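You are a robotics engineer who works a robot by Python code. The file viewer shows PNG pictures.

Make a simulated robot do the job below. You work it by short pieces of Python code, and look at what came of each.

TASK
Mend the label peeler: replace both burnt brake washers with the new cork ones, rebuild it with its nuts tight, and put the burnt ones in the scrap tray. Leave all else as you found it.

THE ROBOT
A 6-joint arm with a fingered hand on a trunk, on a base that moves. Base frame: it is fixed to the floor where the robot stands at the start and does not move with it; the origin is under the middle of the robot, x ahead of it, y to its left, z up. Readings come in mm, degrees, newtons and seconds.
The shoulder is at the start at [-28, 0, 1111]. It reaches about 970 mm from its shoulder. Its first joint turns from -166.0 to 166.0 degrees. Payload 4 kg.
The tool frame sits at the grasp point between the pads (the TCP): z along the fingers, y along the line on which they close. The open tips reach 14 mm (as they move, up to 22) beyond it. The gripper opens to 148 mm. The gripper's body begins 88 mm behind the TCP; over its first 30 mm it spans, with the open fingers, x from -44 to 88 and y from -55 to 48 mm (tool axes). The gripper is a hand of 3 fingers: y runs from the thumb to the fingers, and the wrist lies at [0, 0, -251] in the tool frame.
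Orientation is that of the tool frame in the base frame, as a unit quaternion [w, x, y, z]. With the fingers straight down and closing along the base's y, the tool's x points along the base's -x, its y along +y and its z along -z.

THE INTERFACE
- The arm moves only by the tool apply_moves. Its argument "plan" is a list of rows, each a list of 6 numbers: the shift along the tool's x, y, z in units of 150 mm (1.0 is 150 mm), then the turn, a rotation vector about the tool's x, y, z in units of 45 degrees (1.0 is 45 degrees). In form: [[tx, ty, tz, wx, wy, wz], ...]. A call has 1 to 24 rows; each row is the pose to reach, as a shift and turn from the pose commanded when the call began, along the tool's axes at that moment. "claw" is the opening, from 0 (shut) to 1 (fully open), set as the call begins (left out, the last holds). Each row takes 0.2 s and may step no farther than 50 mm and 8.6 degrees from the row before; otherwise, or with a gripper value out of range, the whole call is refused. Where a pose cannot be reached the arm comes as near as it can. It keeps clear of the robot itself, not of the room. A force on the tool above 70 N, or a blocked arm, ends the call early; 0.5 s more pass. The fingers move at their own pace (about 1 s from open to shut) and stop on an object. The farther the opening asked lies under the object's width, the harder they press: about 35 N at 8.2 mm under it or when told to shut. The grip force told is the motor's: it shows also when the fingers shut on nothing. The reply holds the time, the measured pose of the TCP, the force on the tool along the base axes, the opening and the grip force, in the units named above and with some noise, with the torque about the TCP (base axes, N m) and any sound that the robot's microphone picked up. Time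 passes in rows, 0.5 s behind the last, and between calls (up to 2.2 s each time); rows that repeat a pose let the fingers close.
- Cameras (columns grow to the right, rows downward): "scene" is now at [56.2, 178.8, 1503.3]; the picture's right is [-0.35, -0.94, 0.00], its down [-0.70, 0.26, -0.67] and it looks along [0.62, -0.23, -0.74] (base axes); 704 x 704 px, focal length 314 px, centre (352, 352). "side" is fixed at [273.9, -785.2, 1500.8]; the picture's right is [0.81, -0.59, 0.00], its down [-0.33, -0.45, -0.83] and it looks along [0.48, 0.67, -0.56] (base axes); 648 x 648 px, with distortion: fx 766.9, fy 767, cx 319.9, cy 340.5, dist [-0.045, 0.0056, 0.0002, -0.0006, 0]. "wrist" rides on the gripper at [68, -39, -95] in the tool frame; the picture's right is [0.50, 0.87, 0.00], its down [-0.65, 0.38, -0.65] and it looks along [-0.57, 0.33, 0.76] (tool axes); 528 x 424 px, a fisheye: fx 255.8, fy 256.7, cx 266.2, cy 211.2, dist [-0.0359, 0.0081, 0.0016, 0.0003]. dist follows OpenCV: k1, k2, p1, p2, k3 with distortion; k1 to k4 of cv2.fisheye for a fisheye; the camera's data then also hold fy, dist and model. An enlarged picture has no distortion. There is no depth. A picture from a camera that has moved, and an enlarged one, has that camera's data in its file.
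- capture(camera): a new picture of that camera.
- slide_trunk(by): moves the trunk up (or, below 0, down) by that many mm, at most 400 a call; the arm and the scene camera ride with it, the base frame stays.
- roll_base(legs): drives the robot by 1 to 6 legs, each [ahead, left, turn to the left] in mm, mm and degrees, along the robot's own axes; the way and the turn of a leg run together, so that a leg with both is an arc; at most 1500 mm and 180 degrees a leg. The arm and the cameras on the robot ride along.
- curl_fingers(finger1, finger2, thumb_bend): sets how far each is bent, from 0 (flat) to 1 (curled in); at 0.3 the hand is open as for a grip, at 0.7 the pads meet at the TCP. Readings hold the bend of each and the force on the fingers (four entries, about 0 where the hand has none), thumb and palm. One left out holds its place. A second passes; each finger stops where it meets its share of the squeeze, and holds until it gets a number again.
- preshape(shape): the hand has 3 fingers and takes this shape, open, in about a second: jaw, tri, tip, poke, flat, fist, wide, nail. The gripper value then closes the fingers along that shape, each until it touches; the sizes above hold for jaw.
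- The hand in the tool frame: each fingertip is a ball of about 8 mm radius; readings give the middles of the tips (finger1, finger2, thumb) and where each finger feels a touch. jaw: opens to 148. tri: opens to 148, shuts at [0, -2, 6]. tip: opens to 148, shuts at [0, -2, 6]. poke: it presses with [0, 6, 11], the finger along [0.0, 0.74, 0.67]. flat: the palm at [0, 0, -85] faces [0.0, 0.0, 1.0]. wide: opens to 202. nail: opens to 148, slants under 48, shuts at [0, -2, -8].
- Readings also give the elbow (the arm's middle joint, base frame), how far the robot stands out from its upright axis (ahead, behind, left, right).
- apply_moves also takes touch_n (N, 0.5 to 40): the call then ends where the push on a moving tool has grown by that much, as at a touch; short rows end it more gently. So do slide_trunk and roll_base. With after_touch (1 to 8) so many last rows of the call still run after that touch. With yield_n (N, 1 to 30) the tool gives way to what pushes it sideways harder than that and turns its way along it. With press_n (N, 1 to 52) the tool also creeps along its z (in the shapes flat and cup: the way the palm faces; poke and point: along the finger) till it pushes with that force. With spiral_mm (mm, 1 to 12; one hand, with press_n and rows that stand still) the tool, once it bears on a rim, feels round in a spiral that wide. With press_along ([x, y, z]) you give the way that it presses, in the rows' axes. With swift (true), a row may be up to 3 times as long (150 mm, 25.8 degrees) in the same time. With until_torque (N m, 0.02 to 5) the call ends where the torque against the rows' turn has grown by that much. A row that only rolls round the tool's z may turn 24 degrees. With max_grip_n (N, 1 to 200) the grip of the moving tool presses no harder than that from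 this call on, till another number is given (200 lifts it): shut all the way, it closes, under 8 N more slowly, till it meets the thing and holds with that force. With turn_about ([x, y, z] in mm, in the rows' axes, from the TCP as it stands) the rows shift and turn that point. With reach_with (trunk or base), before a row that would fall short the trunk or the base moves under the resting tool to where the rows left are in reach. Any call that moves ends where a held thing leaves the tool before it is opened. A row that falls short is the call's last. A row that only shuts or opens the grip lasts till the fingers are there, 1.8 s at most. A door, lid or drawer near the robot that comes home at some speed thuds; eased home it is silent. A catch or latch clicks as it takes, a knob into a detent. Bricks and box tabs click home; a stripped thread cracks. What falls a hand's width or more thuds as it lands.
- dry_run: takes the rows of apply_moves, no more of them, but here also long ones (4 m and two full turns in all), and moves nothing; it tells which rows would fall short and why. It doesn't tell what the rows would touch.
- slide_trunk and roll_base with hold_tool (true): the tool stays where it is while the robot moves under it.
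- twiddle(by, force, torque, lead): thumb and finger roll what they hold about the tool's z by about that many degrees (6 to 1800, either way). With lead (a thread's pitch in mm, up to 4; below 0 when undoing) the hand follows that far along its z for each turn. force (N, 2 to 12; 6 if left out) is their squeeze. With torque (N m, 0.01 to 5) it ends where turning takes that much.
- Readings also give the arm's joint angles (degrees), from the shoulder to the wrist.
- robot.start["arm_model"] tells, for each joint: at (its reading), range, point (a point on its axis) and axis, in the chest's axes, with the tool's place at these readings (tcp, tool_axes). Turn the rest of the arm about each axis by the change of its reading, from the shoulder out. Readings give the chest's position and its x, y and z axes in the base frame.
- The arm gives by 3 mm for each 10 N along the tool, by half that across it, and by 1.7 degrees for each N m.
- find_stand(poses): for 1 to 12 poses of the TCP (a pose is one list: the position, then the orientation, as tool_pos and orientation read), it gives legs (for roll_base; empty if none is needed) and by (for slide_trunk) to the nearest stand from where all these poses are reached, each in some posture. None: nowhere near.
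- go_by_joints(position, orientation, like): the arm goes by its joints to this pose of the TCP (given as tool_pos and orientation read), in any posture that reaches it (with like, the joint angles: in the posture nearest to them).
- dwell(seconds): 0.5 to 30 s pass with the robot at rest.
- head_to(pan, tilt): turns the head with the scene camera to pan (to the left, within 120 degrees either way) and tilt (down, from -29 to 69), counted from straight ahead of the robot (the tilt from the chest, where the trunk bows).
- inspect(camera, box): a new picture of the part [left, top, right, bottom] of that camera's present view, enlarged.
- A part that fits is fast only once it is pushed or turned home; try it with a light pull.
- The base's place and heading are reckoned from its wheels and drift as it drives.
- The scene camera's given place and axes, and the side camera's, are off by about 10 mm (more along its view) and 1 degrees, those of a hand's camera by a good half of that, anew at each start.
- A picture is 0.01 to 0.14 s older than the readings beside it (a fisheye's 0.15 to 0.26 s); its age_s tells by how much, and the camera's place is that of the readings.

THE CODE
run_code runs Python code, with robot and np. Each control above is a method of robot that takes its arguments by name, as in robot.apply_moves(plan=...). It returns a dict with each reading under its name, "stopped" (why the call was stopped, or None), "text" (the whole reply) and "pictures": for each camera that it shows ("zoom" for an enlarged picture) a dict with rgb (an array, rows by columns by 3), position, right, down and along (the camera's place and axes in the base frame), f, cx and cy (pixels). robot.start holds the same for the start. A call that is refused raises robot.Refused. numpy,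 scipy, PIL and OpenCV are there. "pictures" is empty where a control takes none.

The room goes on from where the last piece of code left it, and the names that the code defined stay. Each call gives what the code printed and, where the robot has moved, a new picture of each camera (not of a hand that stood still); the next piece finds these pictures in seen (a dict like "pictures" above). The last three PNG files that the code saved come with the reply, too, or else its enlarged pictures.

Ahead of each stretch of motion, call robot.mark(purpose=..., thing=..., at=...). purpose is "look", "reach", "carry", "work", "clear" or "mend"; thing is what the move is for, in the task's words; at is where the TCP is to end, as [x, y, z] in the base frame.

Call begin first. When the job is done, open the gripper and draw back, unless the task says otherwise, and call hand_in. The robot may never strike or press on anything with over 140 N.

Request:
begin()

```text
The code runs in /workdir/runs/start0.
clock: 0.0
tool_pos: [320.3, -258.9, 1132.0]
orientation: [0.0, 0.0, 1.0, 0.0]
contact_force: [0.0, 0.2, 0.1]
torque: [-0.02, 0.0, -0.03]
finger_gap: 147.8
finger_force: 0.0
shape: jaw
bend: [0.3, 0.3, 0.3]
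finger forces: [0.0, 0.0, 0.0, 0.1, 0.0, 0.1]
fingertips: [[70.8, 40.5, 5.8], [-71.2, 41.8, 5.4], [-0.2, -82.0, 5.9]]
joint angles: [40.2, 3.0, 0.0, 102.0, 5.8, 68.7, -132.0]
elbow: [70.8, -37.6, 1472.9]
trunk travel left (down, up): [-262.0, 55.0]
robot x, y, heading: [-3.2, 0.2, -0.3]
stands out: [404.0, 286.0, 355.0, 350.0]
chest position: [-57.8, 0.6, 1116.8]
chest axes: [[0.9895, 0.0, -0.1446], [0.0, 1.0, 0.0], [0.1446, 0.0, 0.9895]]
head pan, tilt: [-20.6, 48.1]
at 0 s; pictures: scene, wrist, side
```

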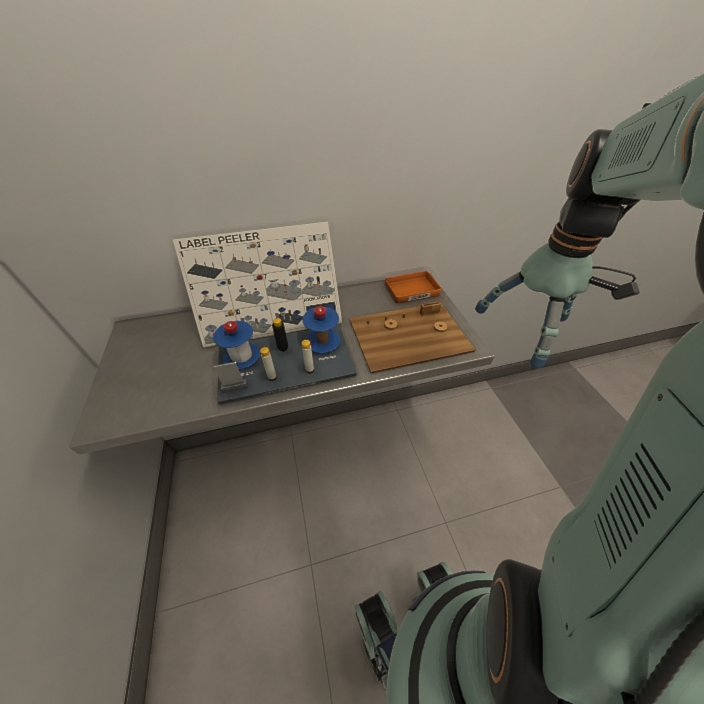

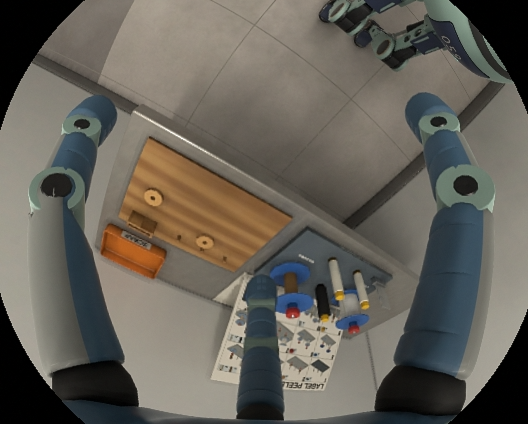

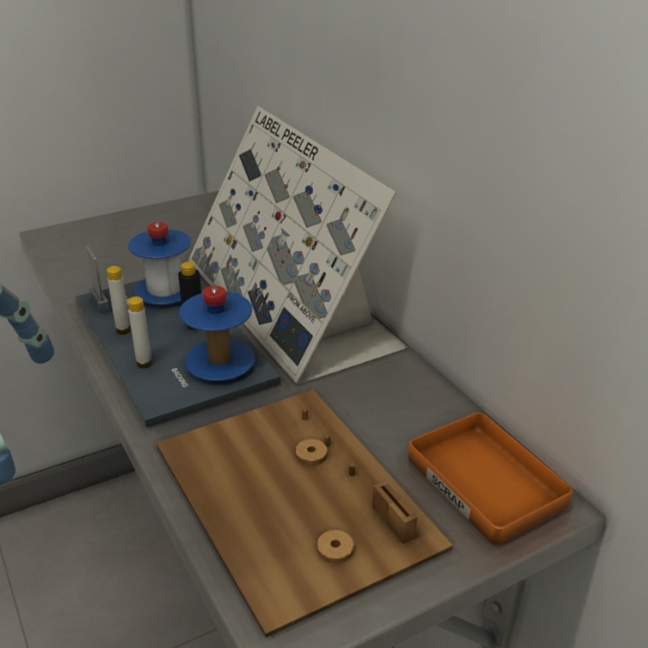

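```python
from PIL import Image
print(robot.start.keys())
print(robot.start['arm_model'])
r=robot.inspect(camera='scene', box=[170,215,350,355])
Image.fromarray(r['pictures']['zoom']['rgb']).save('a.png')
print({k:v for k,v in r['pictures']['zoom'].items() if k!='rgb'}, r['pictures']['zoom']['rgb'].shape)
r=robot.inspect(camera='side', box=[180,100,400,390])
Image.fromarray(r['pictures']['zoom']['rgb']).save('b.png')
r=robot.inspect(camera='side', box=[70,205,290,425])
Image.fromarray(r['pictures']['zoom']['rgb']).save('c.png')
```

```text
dict_keys(['stopped', 'text', 'clock', 'tool_pos', 'orientation', 'contact_force', 'torque', 'finger_gap', 'finger_force', 'shape', 'bend', 'finger forces', 'fingertips', 'joint angles', 'elbow', 'trunk travel left (down, up)', 'robot x, y, heading', 'stands out', 'chest position', 'chest axes', 'head pan, tilt', 'pictures', 'arm_model'])
{'at': [40.23, 2.98, 0.0, 102.04, 5.78, 68.69, -132.05], 'range': [[-164.0, 164.0], [-84.0, 118.0], [0.0, 0.0], [2.0, 147.0], [-164.0, 164.0], [-115.0, 115.0], [-172.0, 172.0]], 'point': [[30.0, 0.0, -167.5], [30.0, 0.0, 0.0], [34.5, -3.8, 112.2], [73.8, -37.1, 371.9], [162.9, -112.4, 380.0], [336.2, -259.0, 319.1], [346.3, -259.0, 249.8]], 'axis': [[0.0, 0.0, -1.0], [0.6459, 0.7634, 0.0], [0.0, 0.0, 0.0], [0.6459, 0.7634, 0.0], [0.7374, -0.6238, -0.2591], [0.6625, 0.7427, 0.0972], [0.1452, 0.0, -0.9894]], 'slides': [False, False, False, False, False, False, False], 'tcp': [372.6, -259.0, 71.1], 'tool_axes': [[-0.9894, -0.0002, -0.1452], [-0.0002, 1.0, 0.0], [0.1452, 0.0, -0.9894]]}
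{'position': array([  56.2,  178.8, 1503.3]), 'right': array([-0.3513, -0.9363,  0.    ]), 'down': array([-0.6973,  0.2616, -0.6674]), 'along': array([ 0.6248, -0.2344, -0.7447]), 'f': 1228.7, 'cx': 711.8, 'cy': 614.0, 'age_s': 0.041} (704, 704, 3)
at 0 s; pictures: a.png, b.png, c.png
```

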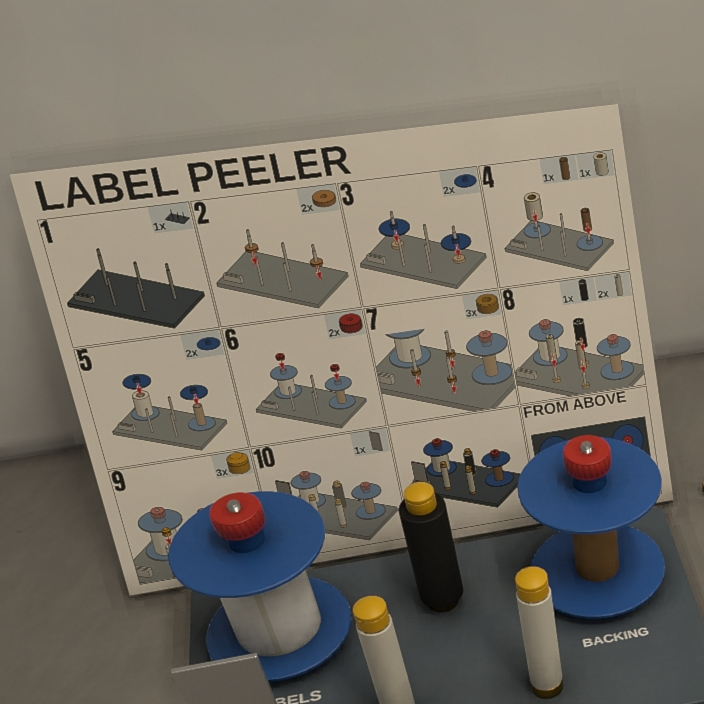

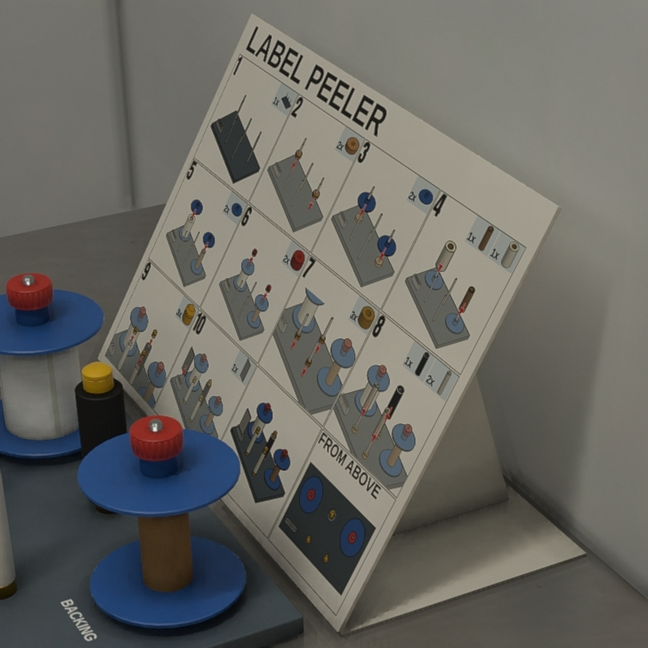

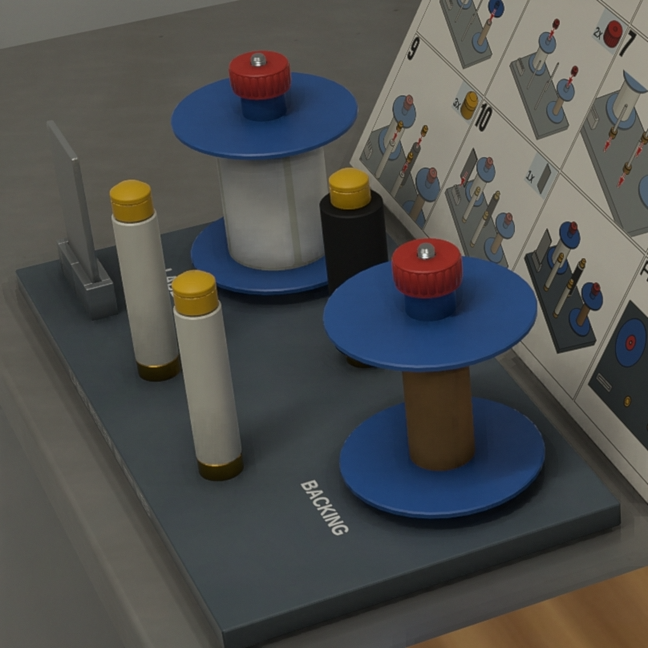

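```python
def zoom(cam, box, name=None):
    r=robot.inspect(camera=cam, box=box)
    p=r['pictures']['zoom']
    if name: Image.fromarray(p['rgb']).save(name)
    return p
zoom('scene',[215,240,300,310],'a.png')
zoom('scene',[260,235,340,305],'b.png')
zoom('scene',[185,275,275,345],'c.png')
```

```text
at 0 s; pictures: a.png, b.png, c.png
```

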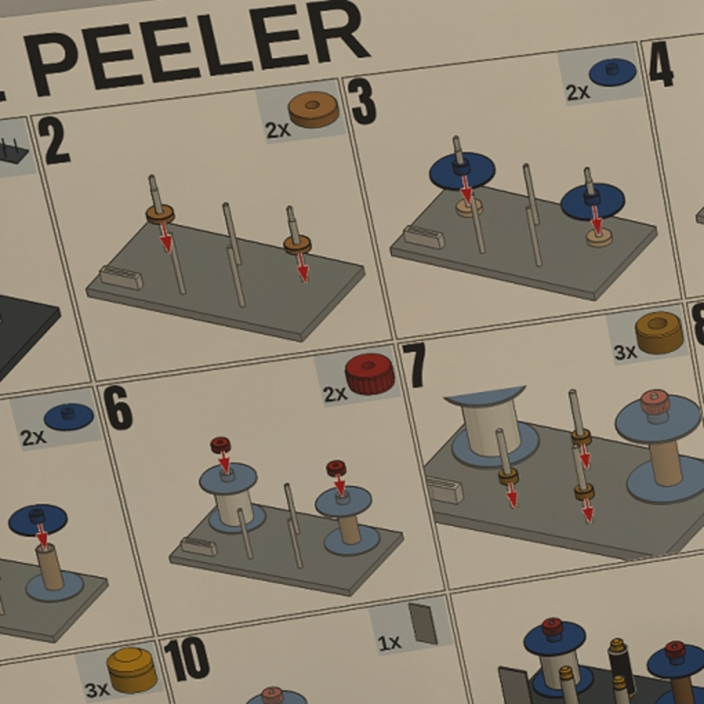

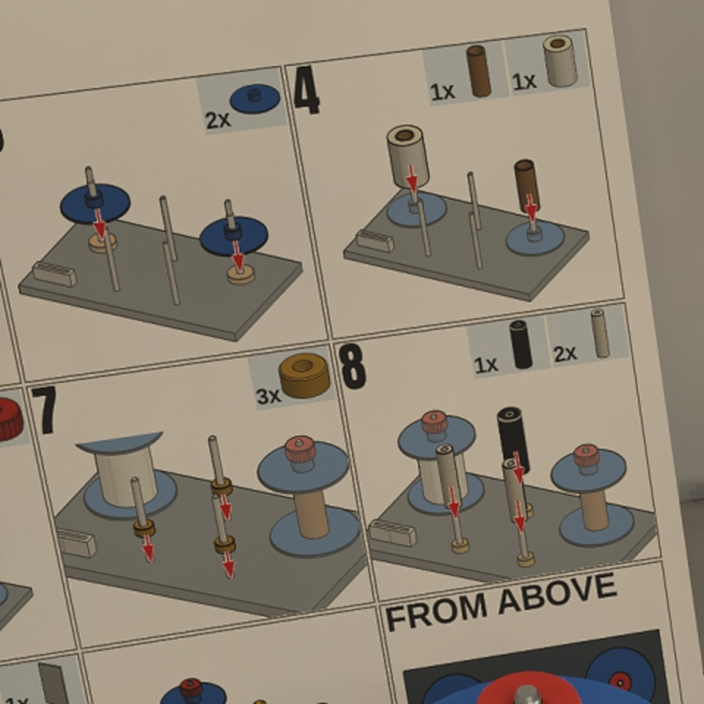

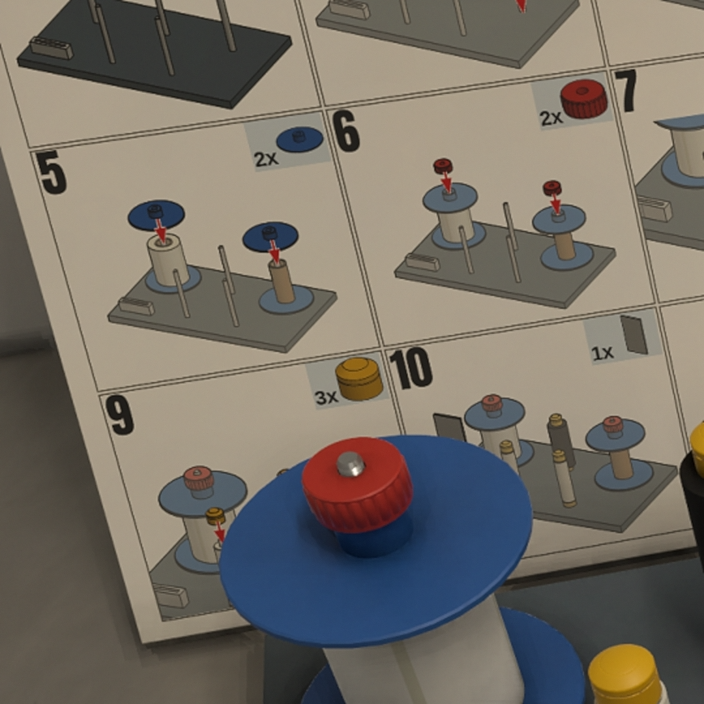

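```python
zoom('scene',[340,260,490,390],'a.png')
zoom('scene',[205,290,365,420],'b.png')
zoom('side',[270,390,460,580],'c.png')
```

```text
at 0 s; pictures: a.png, b.png, c.png
```

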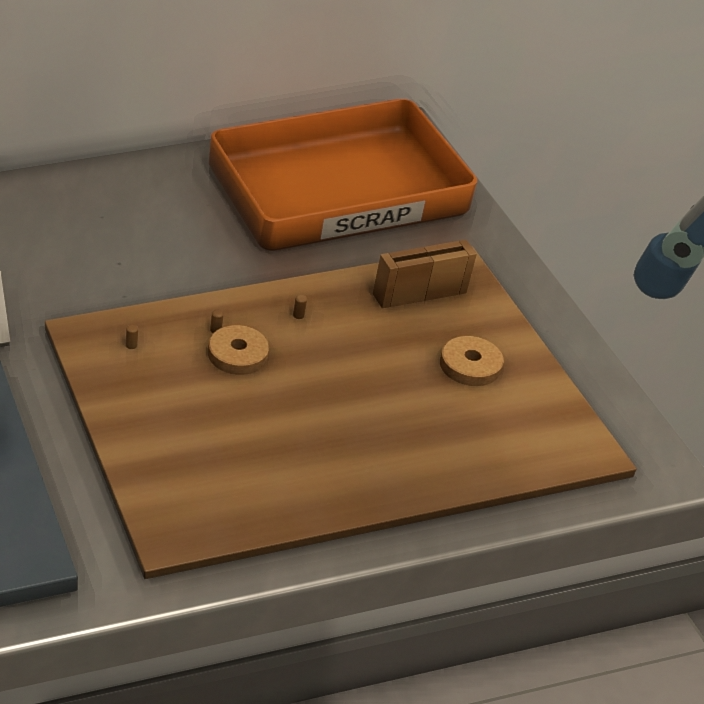

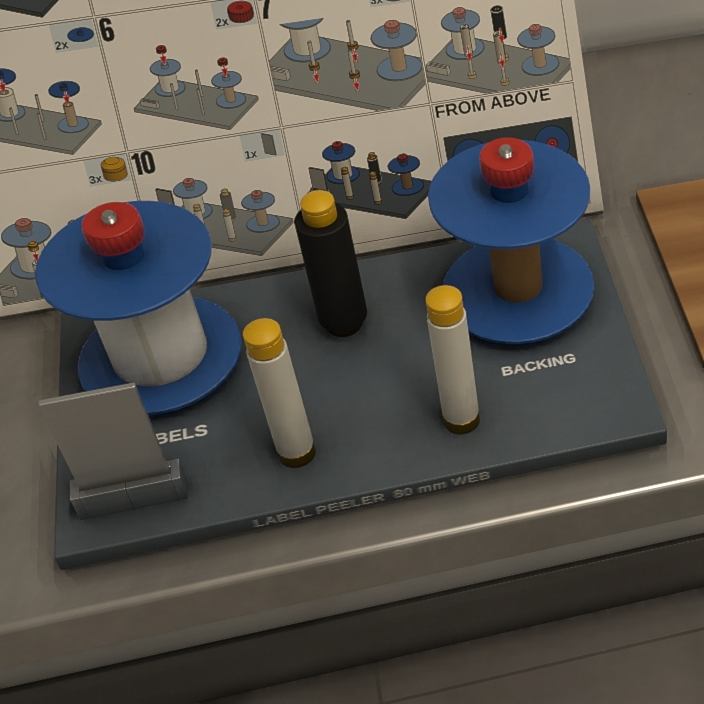

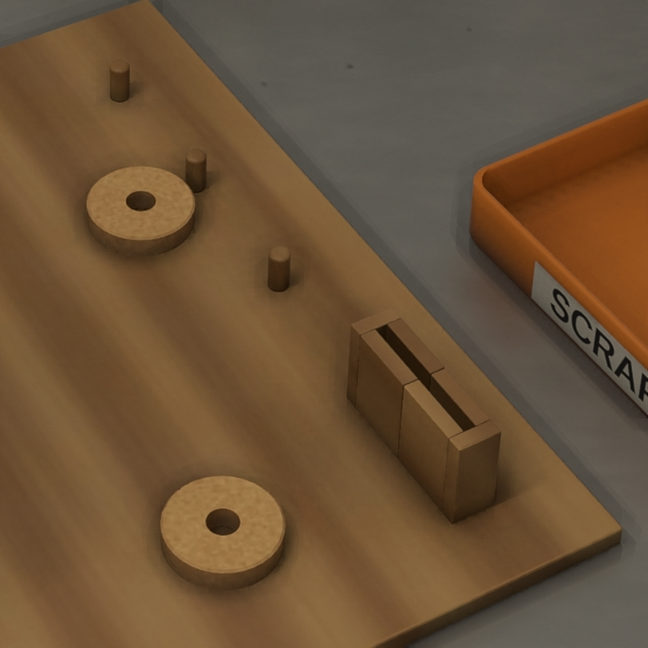

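```python
import cv2
from scipy.spatial.transform import Rotation as Rot
S=robot.start['pictures']
for k,v in S.items(): print(k,{a:b for a,b in v.items() if a!='rgb'})
def ray(p,uv):
    u,v=uv
    f=p['f']; fy=p.get('fy',f)
    if 'dist' in p and p['dist'] is not None:
        K=np.array([[f,0,p['cx']],[0,fy,p['cy']],[0,0,1.]])
        pt=np.array([[[u,v]]],float)
        if 'fish' in str(p.get('model','')):
            x,y=cv2.fisheye.undistortPoints(pt,K,np.array(p['dist'],float)[:4])[0,0]
        else:
            x,y=cv2.undistortPoints(pt,K,np.array(p['dist'],float))[0,0]
    else:
        x=(u-p['cx'])/f; y=(v-p['cy'])/fy
    d=x*np.array(p['right'])+y*np.array(p['down'])+np.array(p['along'])
    return np.array(p['position'],float), d/np.linalg.norm(d)
def tri(*obs):
    A=np.zeros((3,3));b=np.zeros(3);rs=[]
    for p,uv in obs:
        o,d=ray(p,uv);M=np.eye(3)-np.outer(d,d);A+=M;b+=M@o;rs.append((o,M))
    x=np.linalg.solve(A,b)
    return x.round(1),[round(float(np.linalg.norm(M@(x-o))),1) for o,M in rs]
def onz(p,uv,z):
    o,d=ray(p,uv); return o+d*(z-o[2])/d[2]
def proj(p,X):
    X=np.atleast_2d(np.array(X,float))-np.array(p['position'])
    c=np.stack([X@np.array(p['right']),X@np.array(p['down']),X@np.array(p['along'])],1)
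    f=p['f']; fy=p.get('fy',f)
    K=np.array([[f,0,p['cx']],[0,fy,p['cy']],[0,0,1.]])
    if 'dist' in p and p['dist'] is not None:
        if 'fish' in str(p.get('model','')):
            return cv2.fisheye.projectPoints(c[None],np.zeros(3),np.zeros(3),K,np.array(p['dist'],float)[:4])[0][0]
        return cv2.projectPoints(c,np.zeros(3),np.zeros(3),K,np.array(p['dist'],float))[0][:,0]
    return np.stack([c[:,0]/c[:,2]*f+p['cx'],c[:,1]/c[:,2]*fy+p['cy']],1)
scB=zoom('scene',[340,260,490,390]); scP=zoom('scene',[205,290,365,420]); sdB=zoom('side',[270,390,460,580]); sdP=zoom('side',[70,205,290,425])
pts={
'nutL':((scP,(109,215)),(sdP,(258,59))),
'nutR':((scP,(505,150)),(sdP,(426,250))),
'capK':((scP,(318,203)),(sdP,(349,179))),
'capW1':((scP,(262,332)),(sdP,(130,191))),
'capW2':((scP,(444,298)),(sdP,(194,282))),
'baseFR':((scP,(666,432)),(sdP,(223,632))),
'baseFL':((scP,(56,558)),(sdP,(17,271))),
'baseBR':((scP,(597,217)),(sdP,(620,503))),
'w1':((scB,(239,344)),(sdB,(141,201))),
'w2':((scB,(473,355)),(sdB,(223,521))),
'peg1':((scB,(132,329)),(sdB,(119,66))),
'peg2':((scB,(217,316)),(sdB,(196,155))),
'peg3':((scB,(300,298)),(sdB,(279,251))),
'boardBL':((scB,(46,322)),(sdB,(149,1))),
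'boardFL':((scB,(145,572)),(S['side'],(157,441))),
'boardFR':((scB,(635,471)),(S['side'],(266,631))),
'trayFL':((scB,(265,221)),(sdB,(478,174))),
'trayFR':((scB,(474,180)),(S['side'],(497,531))),
'trayBR':((scB,(409,100)),(S['side'],(571,489))),
'trayBL':((scB,(213,133)),(S['side'],(480,413))),
'cardTL':((S['scene'],(173,239)),(S['side'],(258,107))),
'cardTR':((S['scene'],(328,222)),(S['side'],(395,192))),
'cardBR':((scP,(603,212)),(S['side'],(297,382))),
'plateTL':((scP,(41,402)),(sdP,(49,124))),
'plateTR':((scP,(135,385)),(sdP,(75,158))),
}
for k,o in pts.items(): print(k,*tri(*o))
```

```text
scene {'position': array([  56.2,  178.8, 1503.3]), 'right': array([-0.3513, -0.9363,  0.    ]), 'down': array([-0.6973,  0.2616, -0.6674]), 'along': array([ 0.6248, -0.2344, -0.7447]), 'f': 314.2, 'cx': 352.0, 'cy': 352.0, 'age_s': 0.041}
wrist {'position': array([ 253.9, -297.7, 1228.4]), 'right': array([-0.5002,  0.8659, -0.0011]), 'down': array([0.6543, 0.3788, 0.6545]), 'along': array([ 0.5672,  0.3266, -0.756 ]), 'f': 255.8, 'cx': 266.2, 'cy': 211.2, 'fy': 256.7, 'dist': array([-0.0359,  0.0081,  0.0016,  0.0003]), 'model': 'fisheye', 'age_s': 0.179}
side {'position': array([ 273.9, -785.2, 1500.8]), 'right': array([ 0.8109, -0.5852,  0.    ]), 'down': array([-0.3283, -0.4549, -0.8278]), 'along': array([ 0.4844,  0.6713, -0.561 ]), 'f': 766.9, 'cx': 319.9, 'cy': 340.5, 'fy': 767.0, 'dist': array([-0.045 ,  0.0056,  0.0002, -0.0006,  0.    ]), 'model': 'radial', 'age_s': 0.077}
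nutL [709.3 263.4 967.8] [5.7, 5.7]
nutR [684.9  35.4 966. ] [4.7, 4.7]
capK [701.5 148.7 947.1] [6.0, 6.0]
capW1 [604.8 198.3 950.2] [5.1, 5.1]
capW2 [594.4  99.1 949.8] [4.5, 4.5]
baseFR [541.3 -14.1 840.1] [3.3, 3.3]
baseFL [580.1 341.8 842. ] [5.9, 5.9]
baseBR [740.2 -38.3 838.8] [4.9, 4.9]
w1 [ 690.  -187.   836.2] [3.3, 3.3]
w2 [ 624.9 -326.9  835.3] [1.7, 1.7]
peg1 [ 723.7 -123.6  842.3] [4.2, 4.2]
peg2 [ 717.9 -183.   840.4] [4.5, 4.5]
peg3 [ 712.3 -242.8  841.1] [3.3, 3.3]
boardBL [769.5 -79.1 825.1] [5.1, 5.1]
boardFL [537.4 -54.6 833.4] [4.0, 4.0]
boardFR [ 504.8 -371.4  827.4] [1.1, 1.1]
trayFL [ 795.6 -256.4  843.1] [4.6, 4.6]
trayFR [ 781.7 -422.5  840.3] [0.3, 0.3]
trayBR [ 896.2 -431.5  840.4] [4.8, 4.8]
trayBL [ 909.1 -267.6  841.7] [5.1, 5.1]
cardTL [ 958.9  350.8 1087. ] [6.6, 6.6]
cardTR [ 913.4  -66.8 1084.3] [7.4, 7.4]
cardBR [760.5 -49.  824.2] [6.2, 6.2]
plateTL [607.5 317.4 937.9] [4.8, 4.8]
plateTR [602.4 269.3 938.6] [5.6, 5.6]
at 0 s; pictures: 012_zoom.png, 013_zoom.png, 014_zoom.png
```

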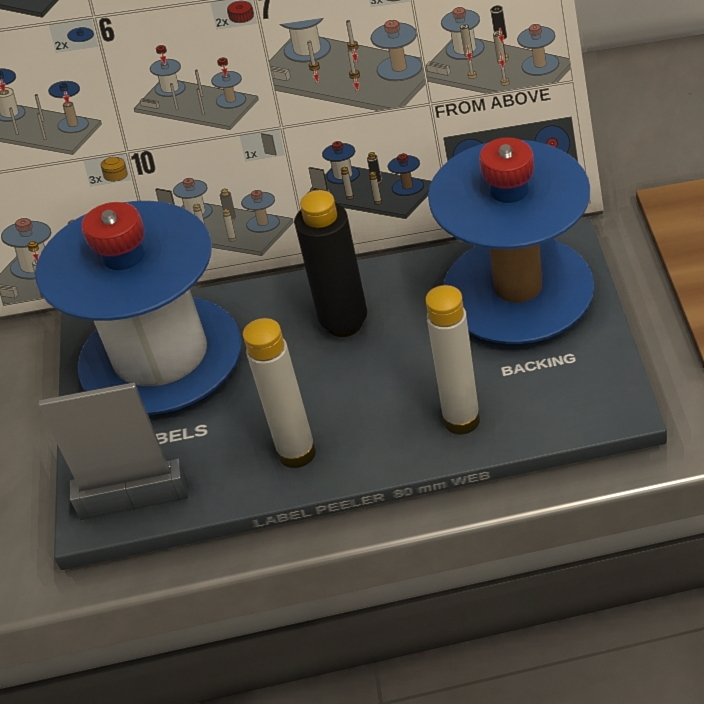

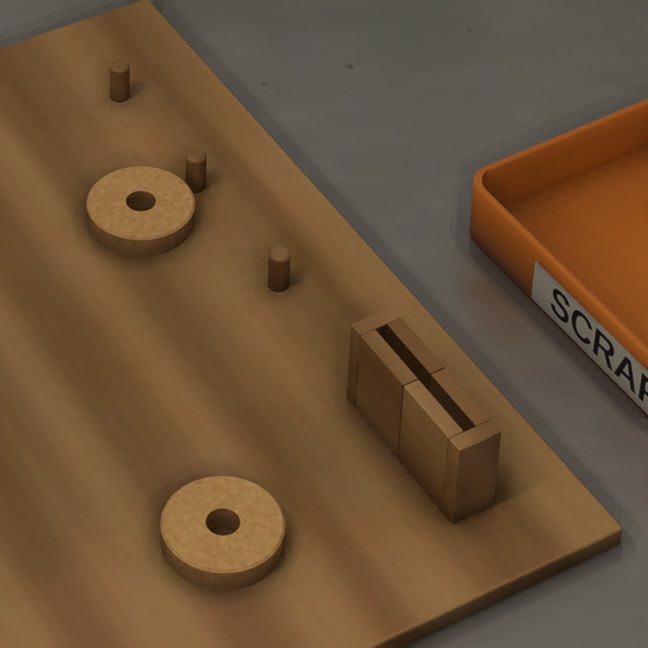

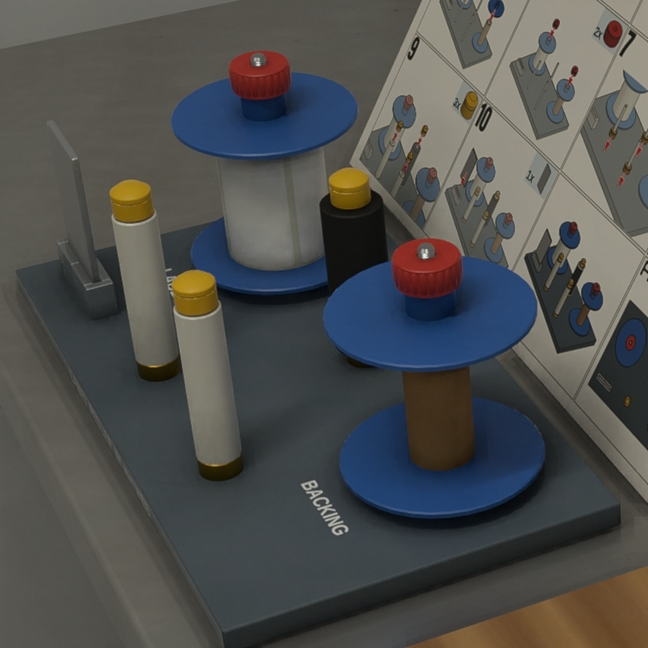

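```python
scH=zoom('scene',[465,200,645,380],'a.png')
sdR=zoom('side',[165,275,275,385],'b.png')
sdL=zoom('side',[105,210,215,320],'c.png')
```

```text
at 0 s; pictures: a.png, b.png, c.png
```

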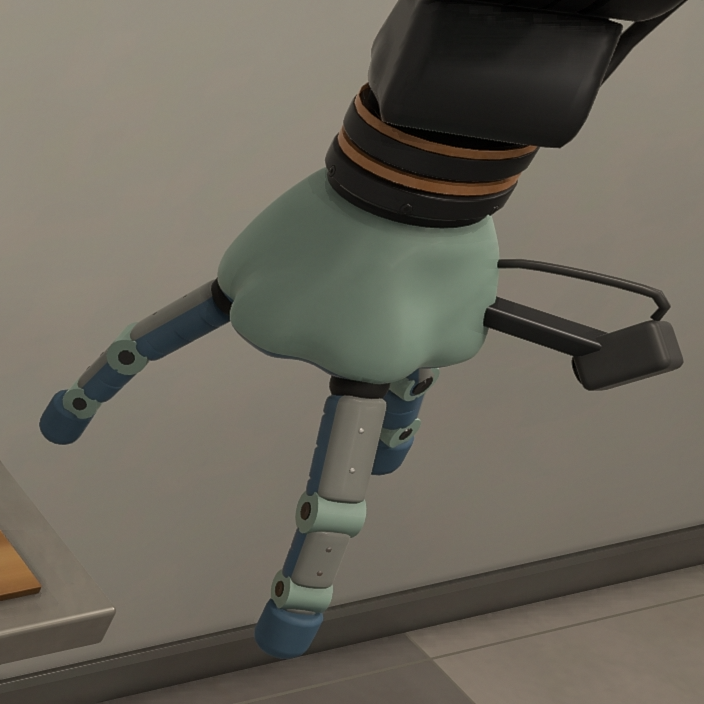

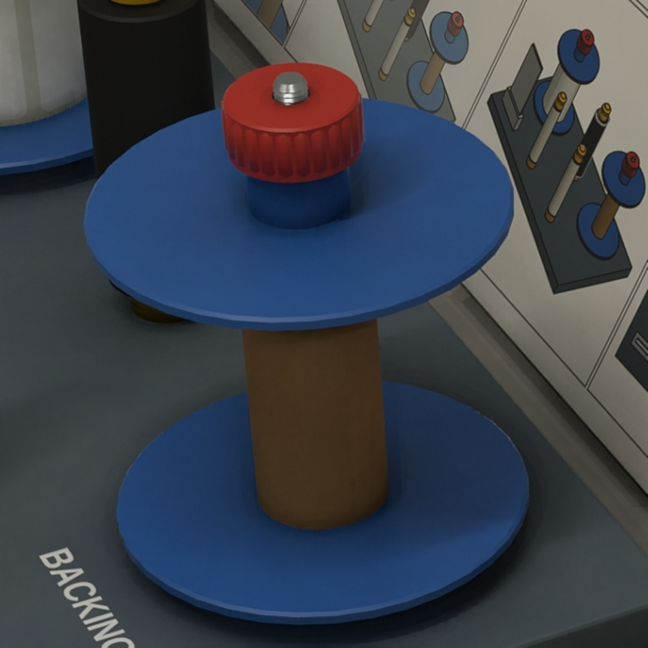

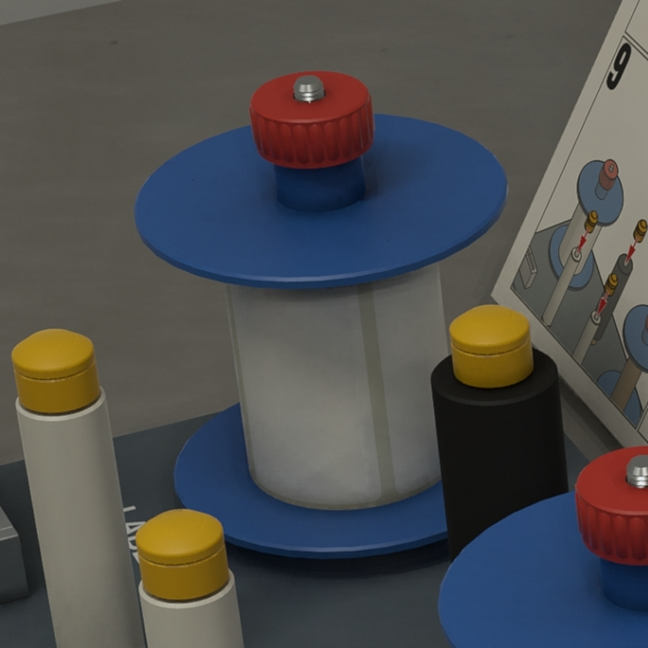

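```python
from scipy.optimize import least_squares
def fitcirc_z(p,uvs,z):
    P=np.array([onz(p,uv,z)[:2] for uv in uvs])
    A=np.c_[2*P,np.ones(len(P))]; s=np.linalg.lstsq(A,(P**2).sum(1),rcond=None)[0]
    r=np.sqrt(s[2]+s[0]**2+s[1]**2)
    return s[:2],r,np.std(np.linalg.norm(P-s[:2],axis=1))
def circ_on_axis(p,uvs,xy):
    # find z and r so the centre is nearest to xy
    best=None
    for z in np.arange(800,1000,0.25):
        c,r,e=fitcirc_z(p,uvs,z); d=np.linalg.norm(c-xy)
        if best is None or d<best[0]: best=(d,z,c,r,e)
    return 'z %.1f dia %.1f off %.1f err %.2f'%(best[1],2*best[3],best[0],best[4])
xy=onz(sdR,(290,78),966)[:2]; print(xy)
print('nut top',circ_on_axis(sdR,[(222,102),(290,62),(362,93),(295,132),(240,122),(345,119)],xy))
print('nut bot',circ_on_axis(sdR,[(226,152),(250,175),(295,183),(340,171),(362,145)],xy))
print('hub bot',circ_on_axis(sdR,[(249,204),(270,224),(300,228),(332,220),(351,198)],xy))
print('upfl top',circ_on_axis(sdR,[(85,218),(130,153),(200,116),(420,111),(490,152),(514,198),(460,276),(300,320),(150,292)],xy))
print('core bot',circ_on_axis(sdR,[(257,492),(280,518),(322,527),(365,516),(389,482)],xy))
print('lowfl top',circ_on_axis(sdR,[(118,505),(160,432),(240,394),(420,386),(500,424),(528,485),(470,570),(320,612),(180,580)],xy))
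print('washer',fitcirc_z(sdB,[(161,524),(222,476),(285,521),(225,571),(180,488),(268,555)],835.3))
print('washer hole',fitcirc_z(sdB,[(206,522),(223,508),(240,521),(223,536)],835.3))
xyL=onz(sdL,(308,80),967.8)[:2]; print(xyL)
print('roll bot',circ_on_axis(sdL,[(248,465),(275,495),(340,510),(400,502),(440,480)],xyL))
print('upfl top',circ_on_axis(sdL,[(136,208),(180,152),(245,126),(420,119),(485,146),(506,183),(450,250),(310,280),(190,260)],xyL))
# bench corners
for uv in [(19,236),(605,520),(262,648)]: print(onz(S['side'],uv,824))
for uv in [(72,445),(115,319),(493,357),(432,271)]: print(onz(S['scene'],uv,824))
```

```text
[692.62992476  44.97468305]
nut top z 961.0 dia 32.9 off 0.4 err 0.26
nut bot z 947.0 dia 32.0 off 0.3 err 0.27
hub bot z 932.0 dia 24.2 off 0.2 err 0.08
upfl top z 931.0 dia 101.2 off 0.1 err 0.67
core bot z 847.8 dia 32.7 off 0.7 err 0.27
lowfl top z 847.0 dia 101.3 off 0.4 err 0.74
washer (array([ 626.39659363, -326.25375602]), np.float64(20.107242419836627), np.float64(0.23511311293177983))
washer hole (array([ 626.58742252, -326.2134768 ]), np.float64(5.739007669459477), np.float64(0.14715060520427714))
[718.58322664 277.2260496 ]
roll bot z 849.0 dia 60.3 off 0.3 err 0.60
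upfl top z 933.2 dia 102.1 off 0.2 err 0.94
[590.17704798 674.69526904 824.        ]
[ 910.18714361 -477.1544293   824.        ]
[ 493.33160821 -382.96554615  824.        ]
[583.54371669 667.17598632 824.        ]
[1025.92475154  626.26584589  824.        ]
[ 466.35416518 -406.14817733  824.        ]
[ 904.50491457 -462.05356151  824.        ]
at 0 s; pictures: none, as the robot has not moved
```

```python
def Rof(A0,tilt=0.):
    # fingers down, tool x at world azimuth A0; tilt leans the hand to its thumb side (about tool x)
    a=np.radians(A0)
    x=np.array([np.cos(a),np.sin(a),0]); z=np.array([0,0,-1.]); y=np.cross(z,x)
    R=np.c_[x,y,z]
    return R@Rot.from_euler('x',-tilt,degrees=True).as_matrix()
def quat(R):
    q=Rot.from_matrix(R).as_quat(); return [float(q[3]),float(q[0]),float(q[1]),float(q[2])]
def Rq(q): return Rot.from_quat([q[1],q[2],q[3],q[0]]).as_matrix()
print(Rof(180,24).round(2), Rof(180,24).T@[0,0,1])
def P(p,A0,t=0): return [float(v) for v in p]+quat(Rof(A0,t))
poses=[P([685,35,1010],174),P([685,20,850],174,24),P([709,263,1010],60),P([705,280,850],20,24),P([705,280,1000],20,24),
 P([830,-310,860],174),P([830,-310,950],174),P([580,-150,840],174,24),P([625,-327,840],174),P([740,430,840],20,24),P([650,520,840],60),P([740,430,1000],20,24)]
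print(robot.find_stand(poses=poses))
```

```text
[[-1.    0.    0.  ]
 [ 0.    0.91  0.41]
 [ 0.    0.41 -0.91]] [ 0.          0.40673664 -0.91354546]
{'stopped': None, 'text': 'legs: [[450.0, 75.0, 0.0]]\nby: -100.0', 'legs': [[450.0, 75.0, 0.0]], 'by': -100.0, 'pictures': {}}
at 0 s; pictures: scene, wrist, side
```

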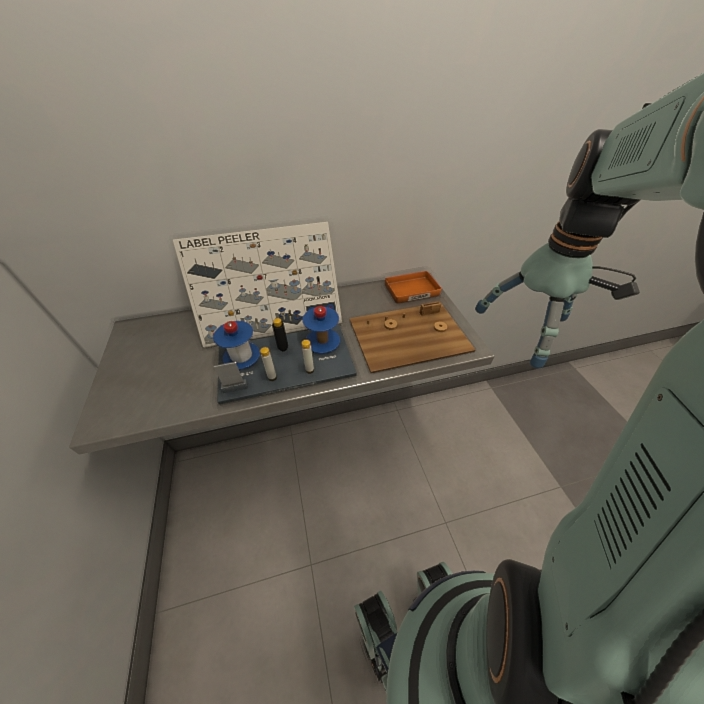

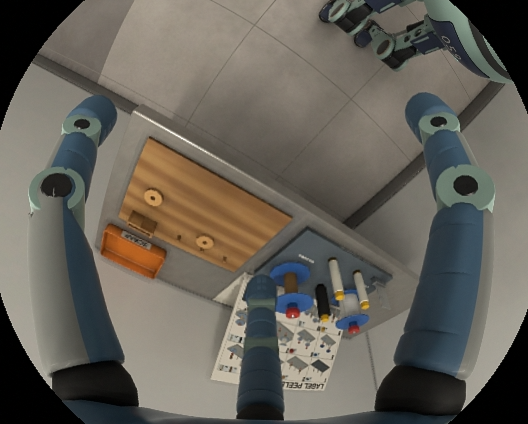

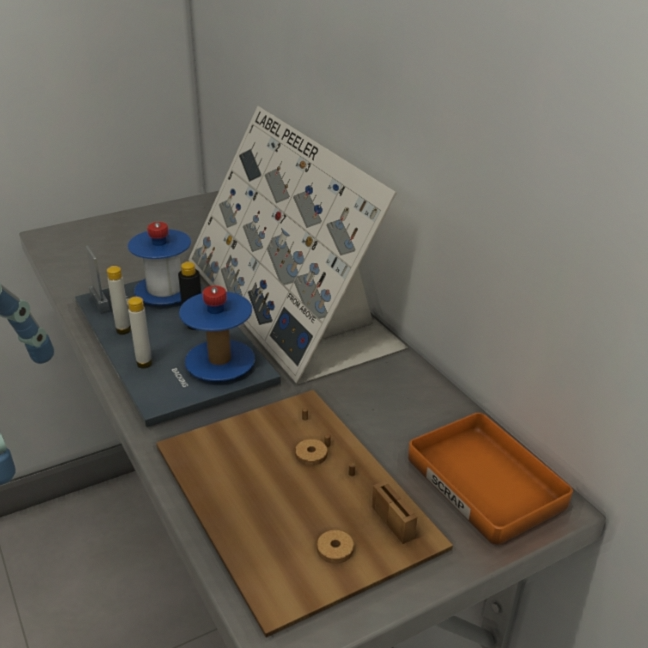

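```python
AM=robot.start['arm_model']
JA=np.array(AM['at']); JP=np.array(AM['point']); JX=np.array(AM['axis']); JR=np.array(AM['range'])
T0p=np.array(AM['tcp']); T0R=np.array(AM['tool_axes']).T
def fk_chest(q):
    R=np.eye(3); t=np.zeros(3); pts=[]
    for i in range(7):
        pts.append(R@JP[i]+t)
        if i==2: continue
        Ri=Rot.from_rotvec(JX[i]/np.linalg.norm(JX[i])*np.radians(q[i]-JA[i])).as_matrix()
        t=R@(JP[i]-Ri@JP[i])+t; R=R@Ri
    return R@T0p+t,R@T0R,np.array(pts)
Cp0=np.array(robot.start['chest position']); CR0=np.array(robot.start['chest axes']).T
p,R,_=fk_chest(JA); print(CR0@p+Cp0,(CR0@R).round(3))
idx=[0,1,3,4,5,6]
def ik(p,R,Cp,CR,q0):
    def f(x):
        q=np.zeros(7); q[idx]=x
        pp,RR,_=fk_chest(q)
        return np.r_[CR@pp+Cp-p,200*Rot.from_matrix((CR@RR).T@R).as_rotvec()]
    s=least_squares(f,np.clip(np.array(q0)[idx],JR[idx,0]+.1,JR[idx,1]-.1),bounds=(JR[idx,0],JR[idx,1]))
    q=np.zeros(7); q[idx]=s.x
    return q,np.linalg.norm(s.fun)
for dx,dy in [(260,40),(300,40)]:
    print(dx,dy)
    for ps in poses:
        R=Rq(ps[3:]); A0=np.degrees(np.arctan2(R[1,0],R[0,0]))%360
        q,e=ik(np.array(ps[:3]),R,Cp0+[dx,dy,0],CR0,[0,30,0,70,0,70,-92+180-A0])
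        print(ps[:3],q.round(0),round(e,1))
zoom('wrist',[300,0,528,150],'a.png')
zoom('scene',[330,500,600,704],'b.png')
```

```text
[ 321.16876 -258.4     1133.27549] [[-1.    -0.     0.001]
 [-0.     1.     0.   ]
 [-0.001  0.    -1.   ]]
260 40
[685.0, 35.0, 1010.0] [  1.  12.   0. 110.   0.  50. -85.] 0.0
[685.0, 20.0, 850.0] [  15.   33.    0.  113.   44.   39. -137.] 0.0
[709.0, 263.0, 1010.0] [-26.  22.   0.  94.  -4.  57.  58.] 0.0
[705.0, 280.0, 850.0] [-37.  43.   0.  93. -36.  52. 134.] 0.0
[705.0, 280.0, 1000.0] [-39.  29.   0.  90. -31.  67. 124.] 0.0
[830.0, -310.0, 860.0] [  31.   61.    0.   46.    5.   66. -116.] 0.0
[830.0, -310.0, 950.0] [  31.   55.    0.   42.    4.   75. -116.] 0.0
[580.0, -150.0, 840.0] [  41.   35.    0.  116.   37.   44. -156.] 0.0
[625.0, -327.0, 840.0] [  43.   41.    0.   96.    9.   38. -134.] 0.0
[740.0, 430.0, 840.0] [-46.  63.   0.  53. -29.  73. 128.] 0.0
[650.0, 520.0, 840.0] [-49.  53.   0.  69.  -8.  52.  84.] 0.0
[740.0, 430.0, 1000.0] [-47.  51.   0.  48. -27.  87. 122.] 0.0
300 40
[685.0, 35.0, 1010.0] [  1.   6.   0. 118.   0.  48. -85.] 0.0
[685.0, 20.0, 850.0] [  17.   30.    0.  121.   48.   36. -143.] 0.0
[709.0, 263.0, 1010.0] [-28.  17.   0. 102.  -5.  53.  61.] 0.0
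[705.0, 280.0, 850.0] [-40.  40.   0. 100. -38.  50. 139.] 0.0
[705.0, 280.0, 1000.0] [-42.  25.   0.  97. -31.  65. 128.] 0.0
[830.0, -310.0, 860.0] [  32.   54.    0.   61.    5.   58. -119.] 0.0
[830.0, -310.0, 950.0] [  33.   47.    0.   59.    5.   67. -119.] 0.0
[580.0, -150.0, 840.0] [  44.   33.    0.  121.   38.   42. -162.] 0.0
[625.0, -327.0, 840.0] [  46.   38.    0.  103.   11.   34. -139.] 0.0
[740.0, 430.0, 840.0] [-48.  58.   0.  64. -29.  68. 133.] 0.0
[650.0, 520.0, 840.0] [-52.  50.   0.  77.  -9.  48.  87.] 0.0
[740.0, 430.0, 1000.0] [-50.  45.   0.  60. -27.  83. 127.] 0.0
at 0 s; pictures: a.png, b.png
```

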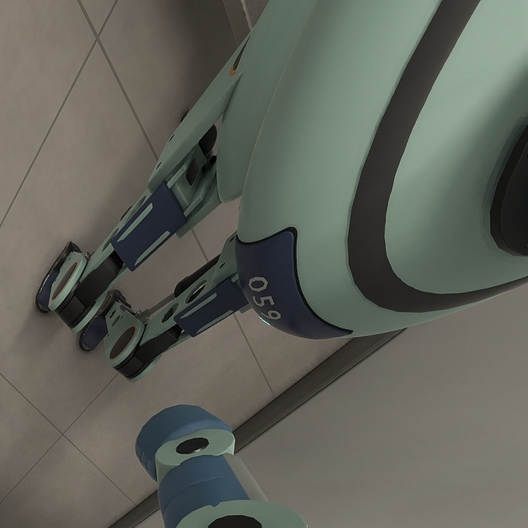

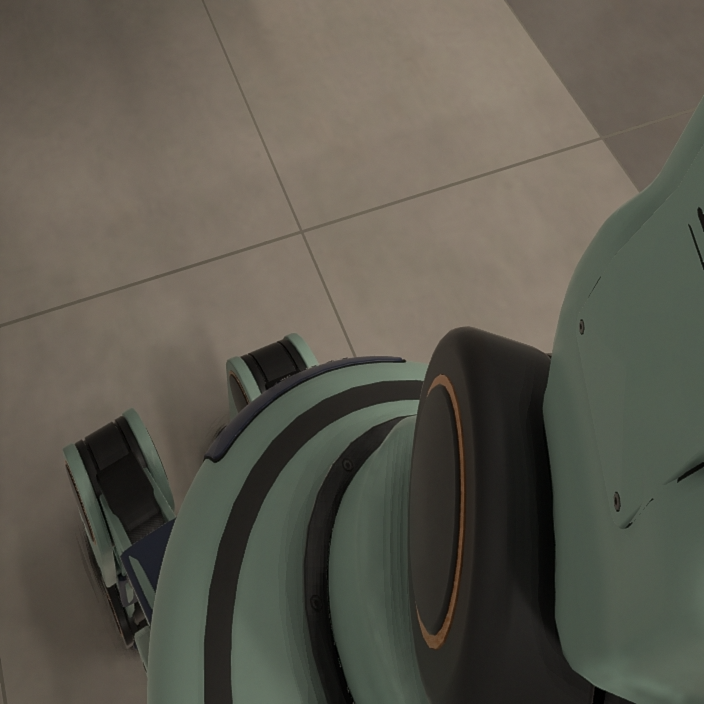

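```python
wr0=zoom('wrist',[240,220,400,350]); wr0b=zoom('wrist',[90,130,260,300])
last=robot.start
def show(r):
    global last
    last=r
    print('t',r['clock'],'stop',r['stopped'],'pos',r['tool_pos'],'F',r['contact_force'],'T',r['torque'],'gap',r['finger_gap'],'ff',r['finger forces'],'bend',r['bend'],'\n tips',r['fingertips'],'q',r['joint angles'])
robot.mark(purpose='reach',thing='label peeler',at=[600,-219,1132])
r=robot.roll_base(legs=[[280,40,0]]); print(r['text']); last=r
```

```text
clock: 2.3
tool_pos: [606.4, -223.1, 1133.3]
orientation: [0.001, 0.002, 1.0, 0.0]
contact_force: [0.2, 0.3, -0.2]
torque: [0.01, 0.01, -0.01]
finger_gap: 147.8
finger_force: 0.1
shape: jaw
bend: [0.3, 0.3, 0.3]
finger forces: [0.1, 0.1, 0.0, 0.1, 0.0, 0.0]
fingertips: [[70.8, 40.5, 5.8], [-71.2, 41.8, 5.4], [-0.2, -82.0, 5.9]]
joint angles: [40.2, 3.0, 0.0, 102.0, 5.8, 68.7, -132.0]
elbow: [355.7, -1.3, 1473.9]
trunk travel left (down, up): [-262.0, 55.0]
robot x, y, heading: [287.5, 35.7, -0.4]
stands out: [404.0, 286.0, 355.0, 350.0]
chest position: [230.2, 37.7, 1116.3]
chest axes: [[0.9894, -0.0041, -0.1448], [0.0042, 1.0, 0.0], [0.1448, -0.0006, 0.9895]]
head pan, tilt: [-20.6, 48.1]
at 2 s; pictures: scene, wrist, side, 022_zoom.png, 023_zoom.png
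```

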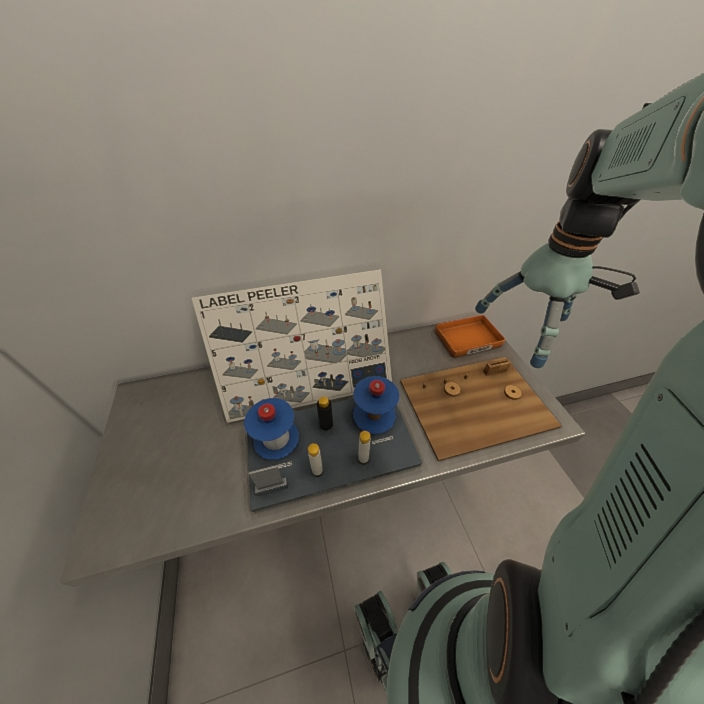

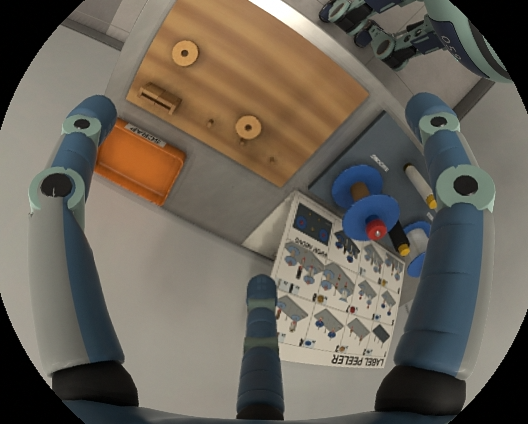

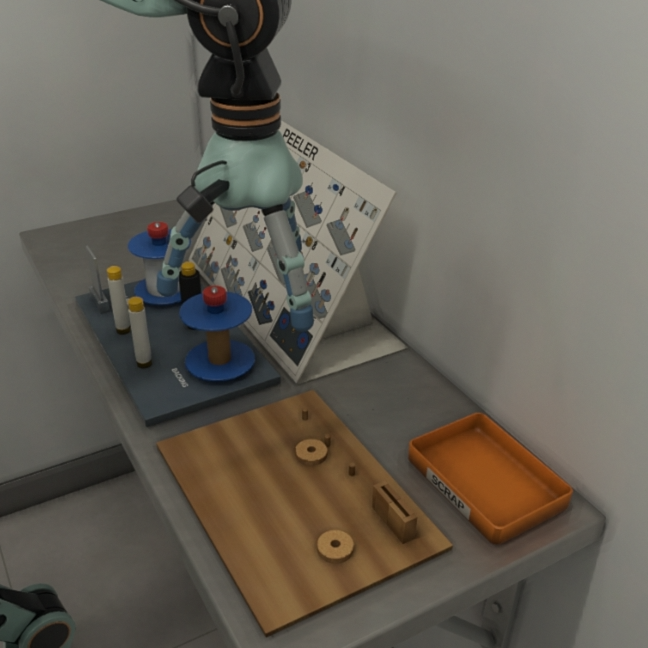

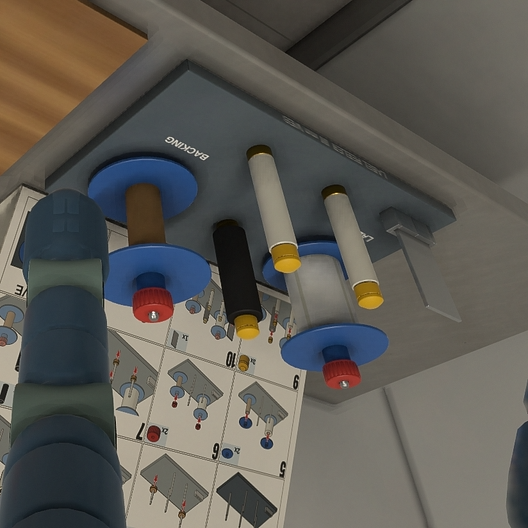

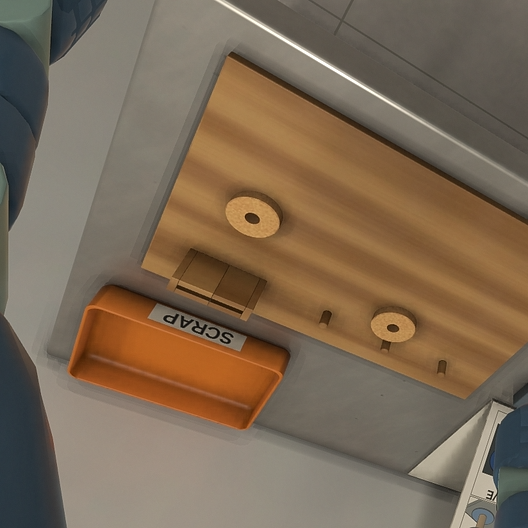

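```python
st1=last; seen1=dict(seen)
sc1P=zoom('scene',[235,350,425,540],'a.png')
sc1B=zoom('scene',[390,300,570,480],'b.png')
sd1H=zoom('side',[140,130,350,340],'c.png')
```

```text
at 2 s; pictures: a.png, b.png, c.png
```

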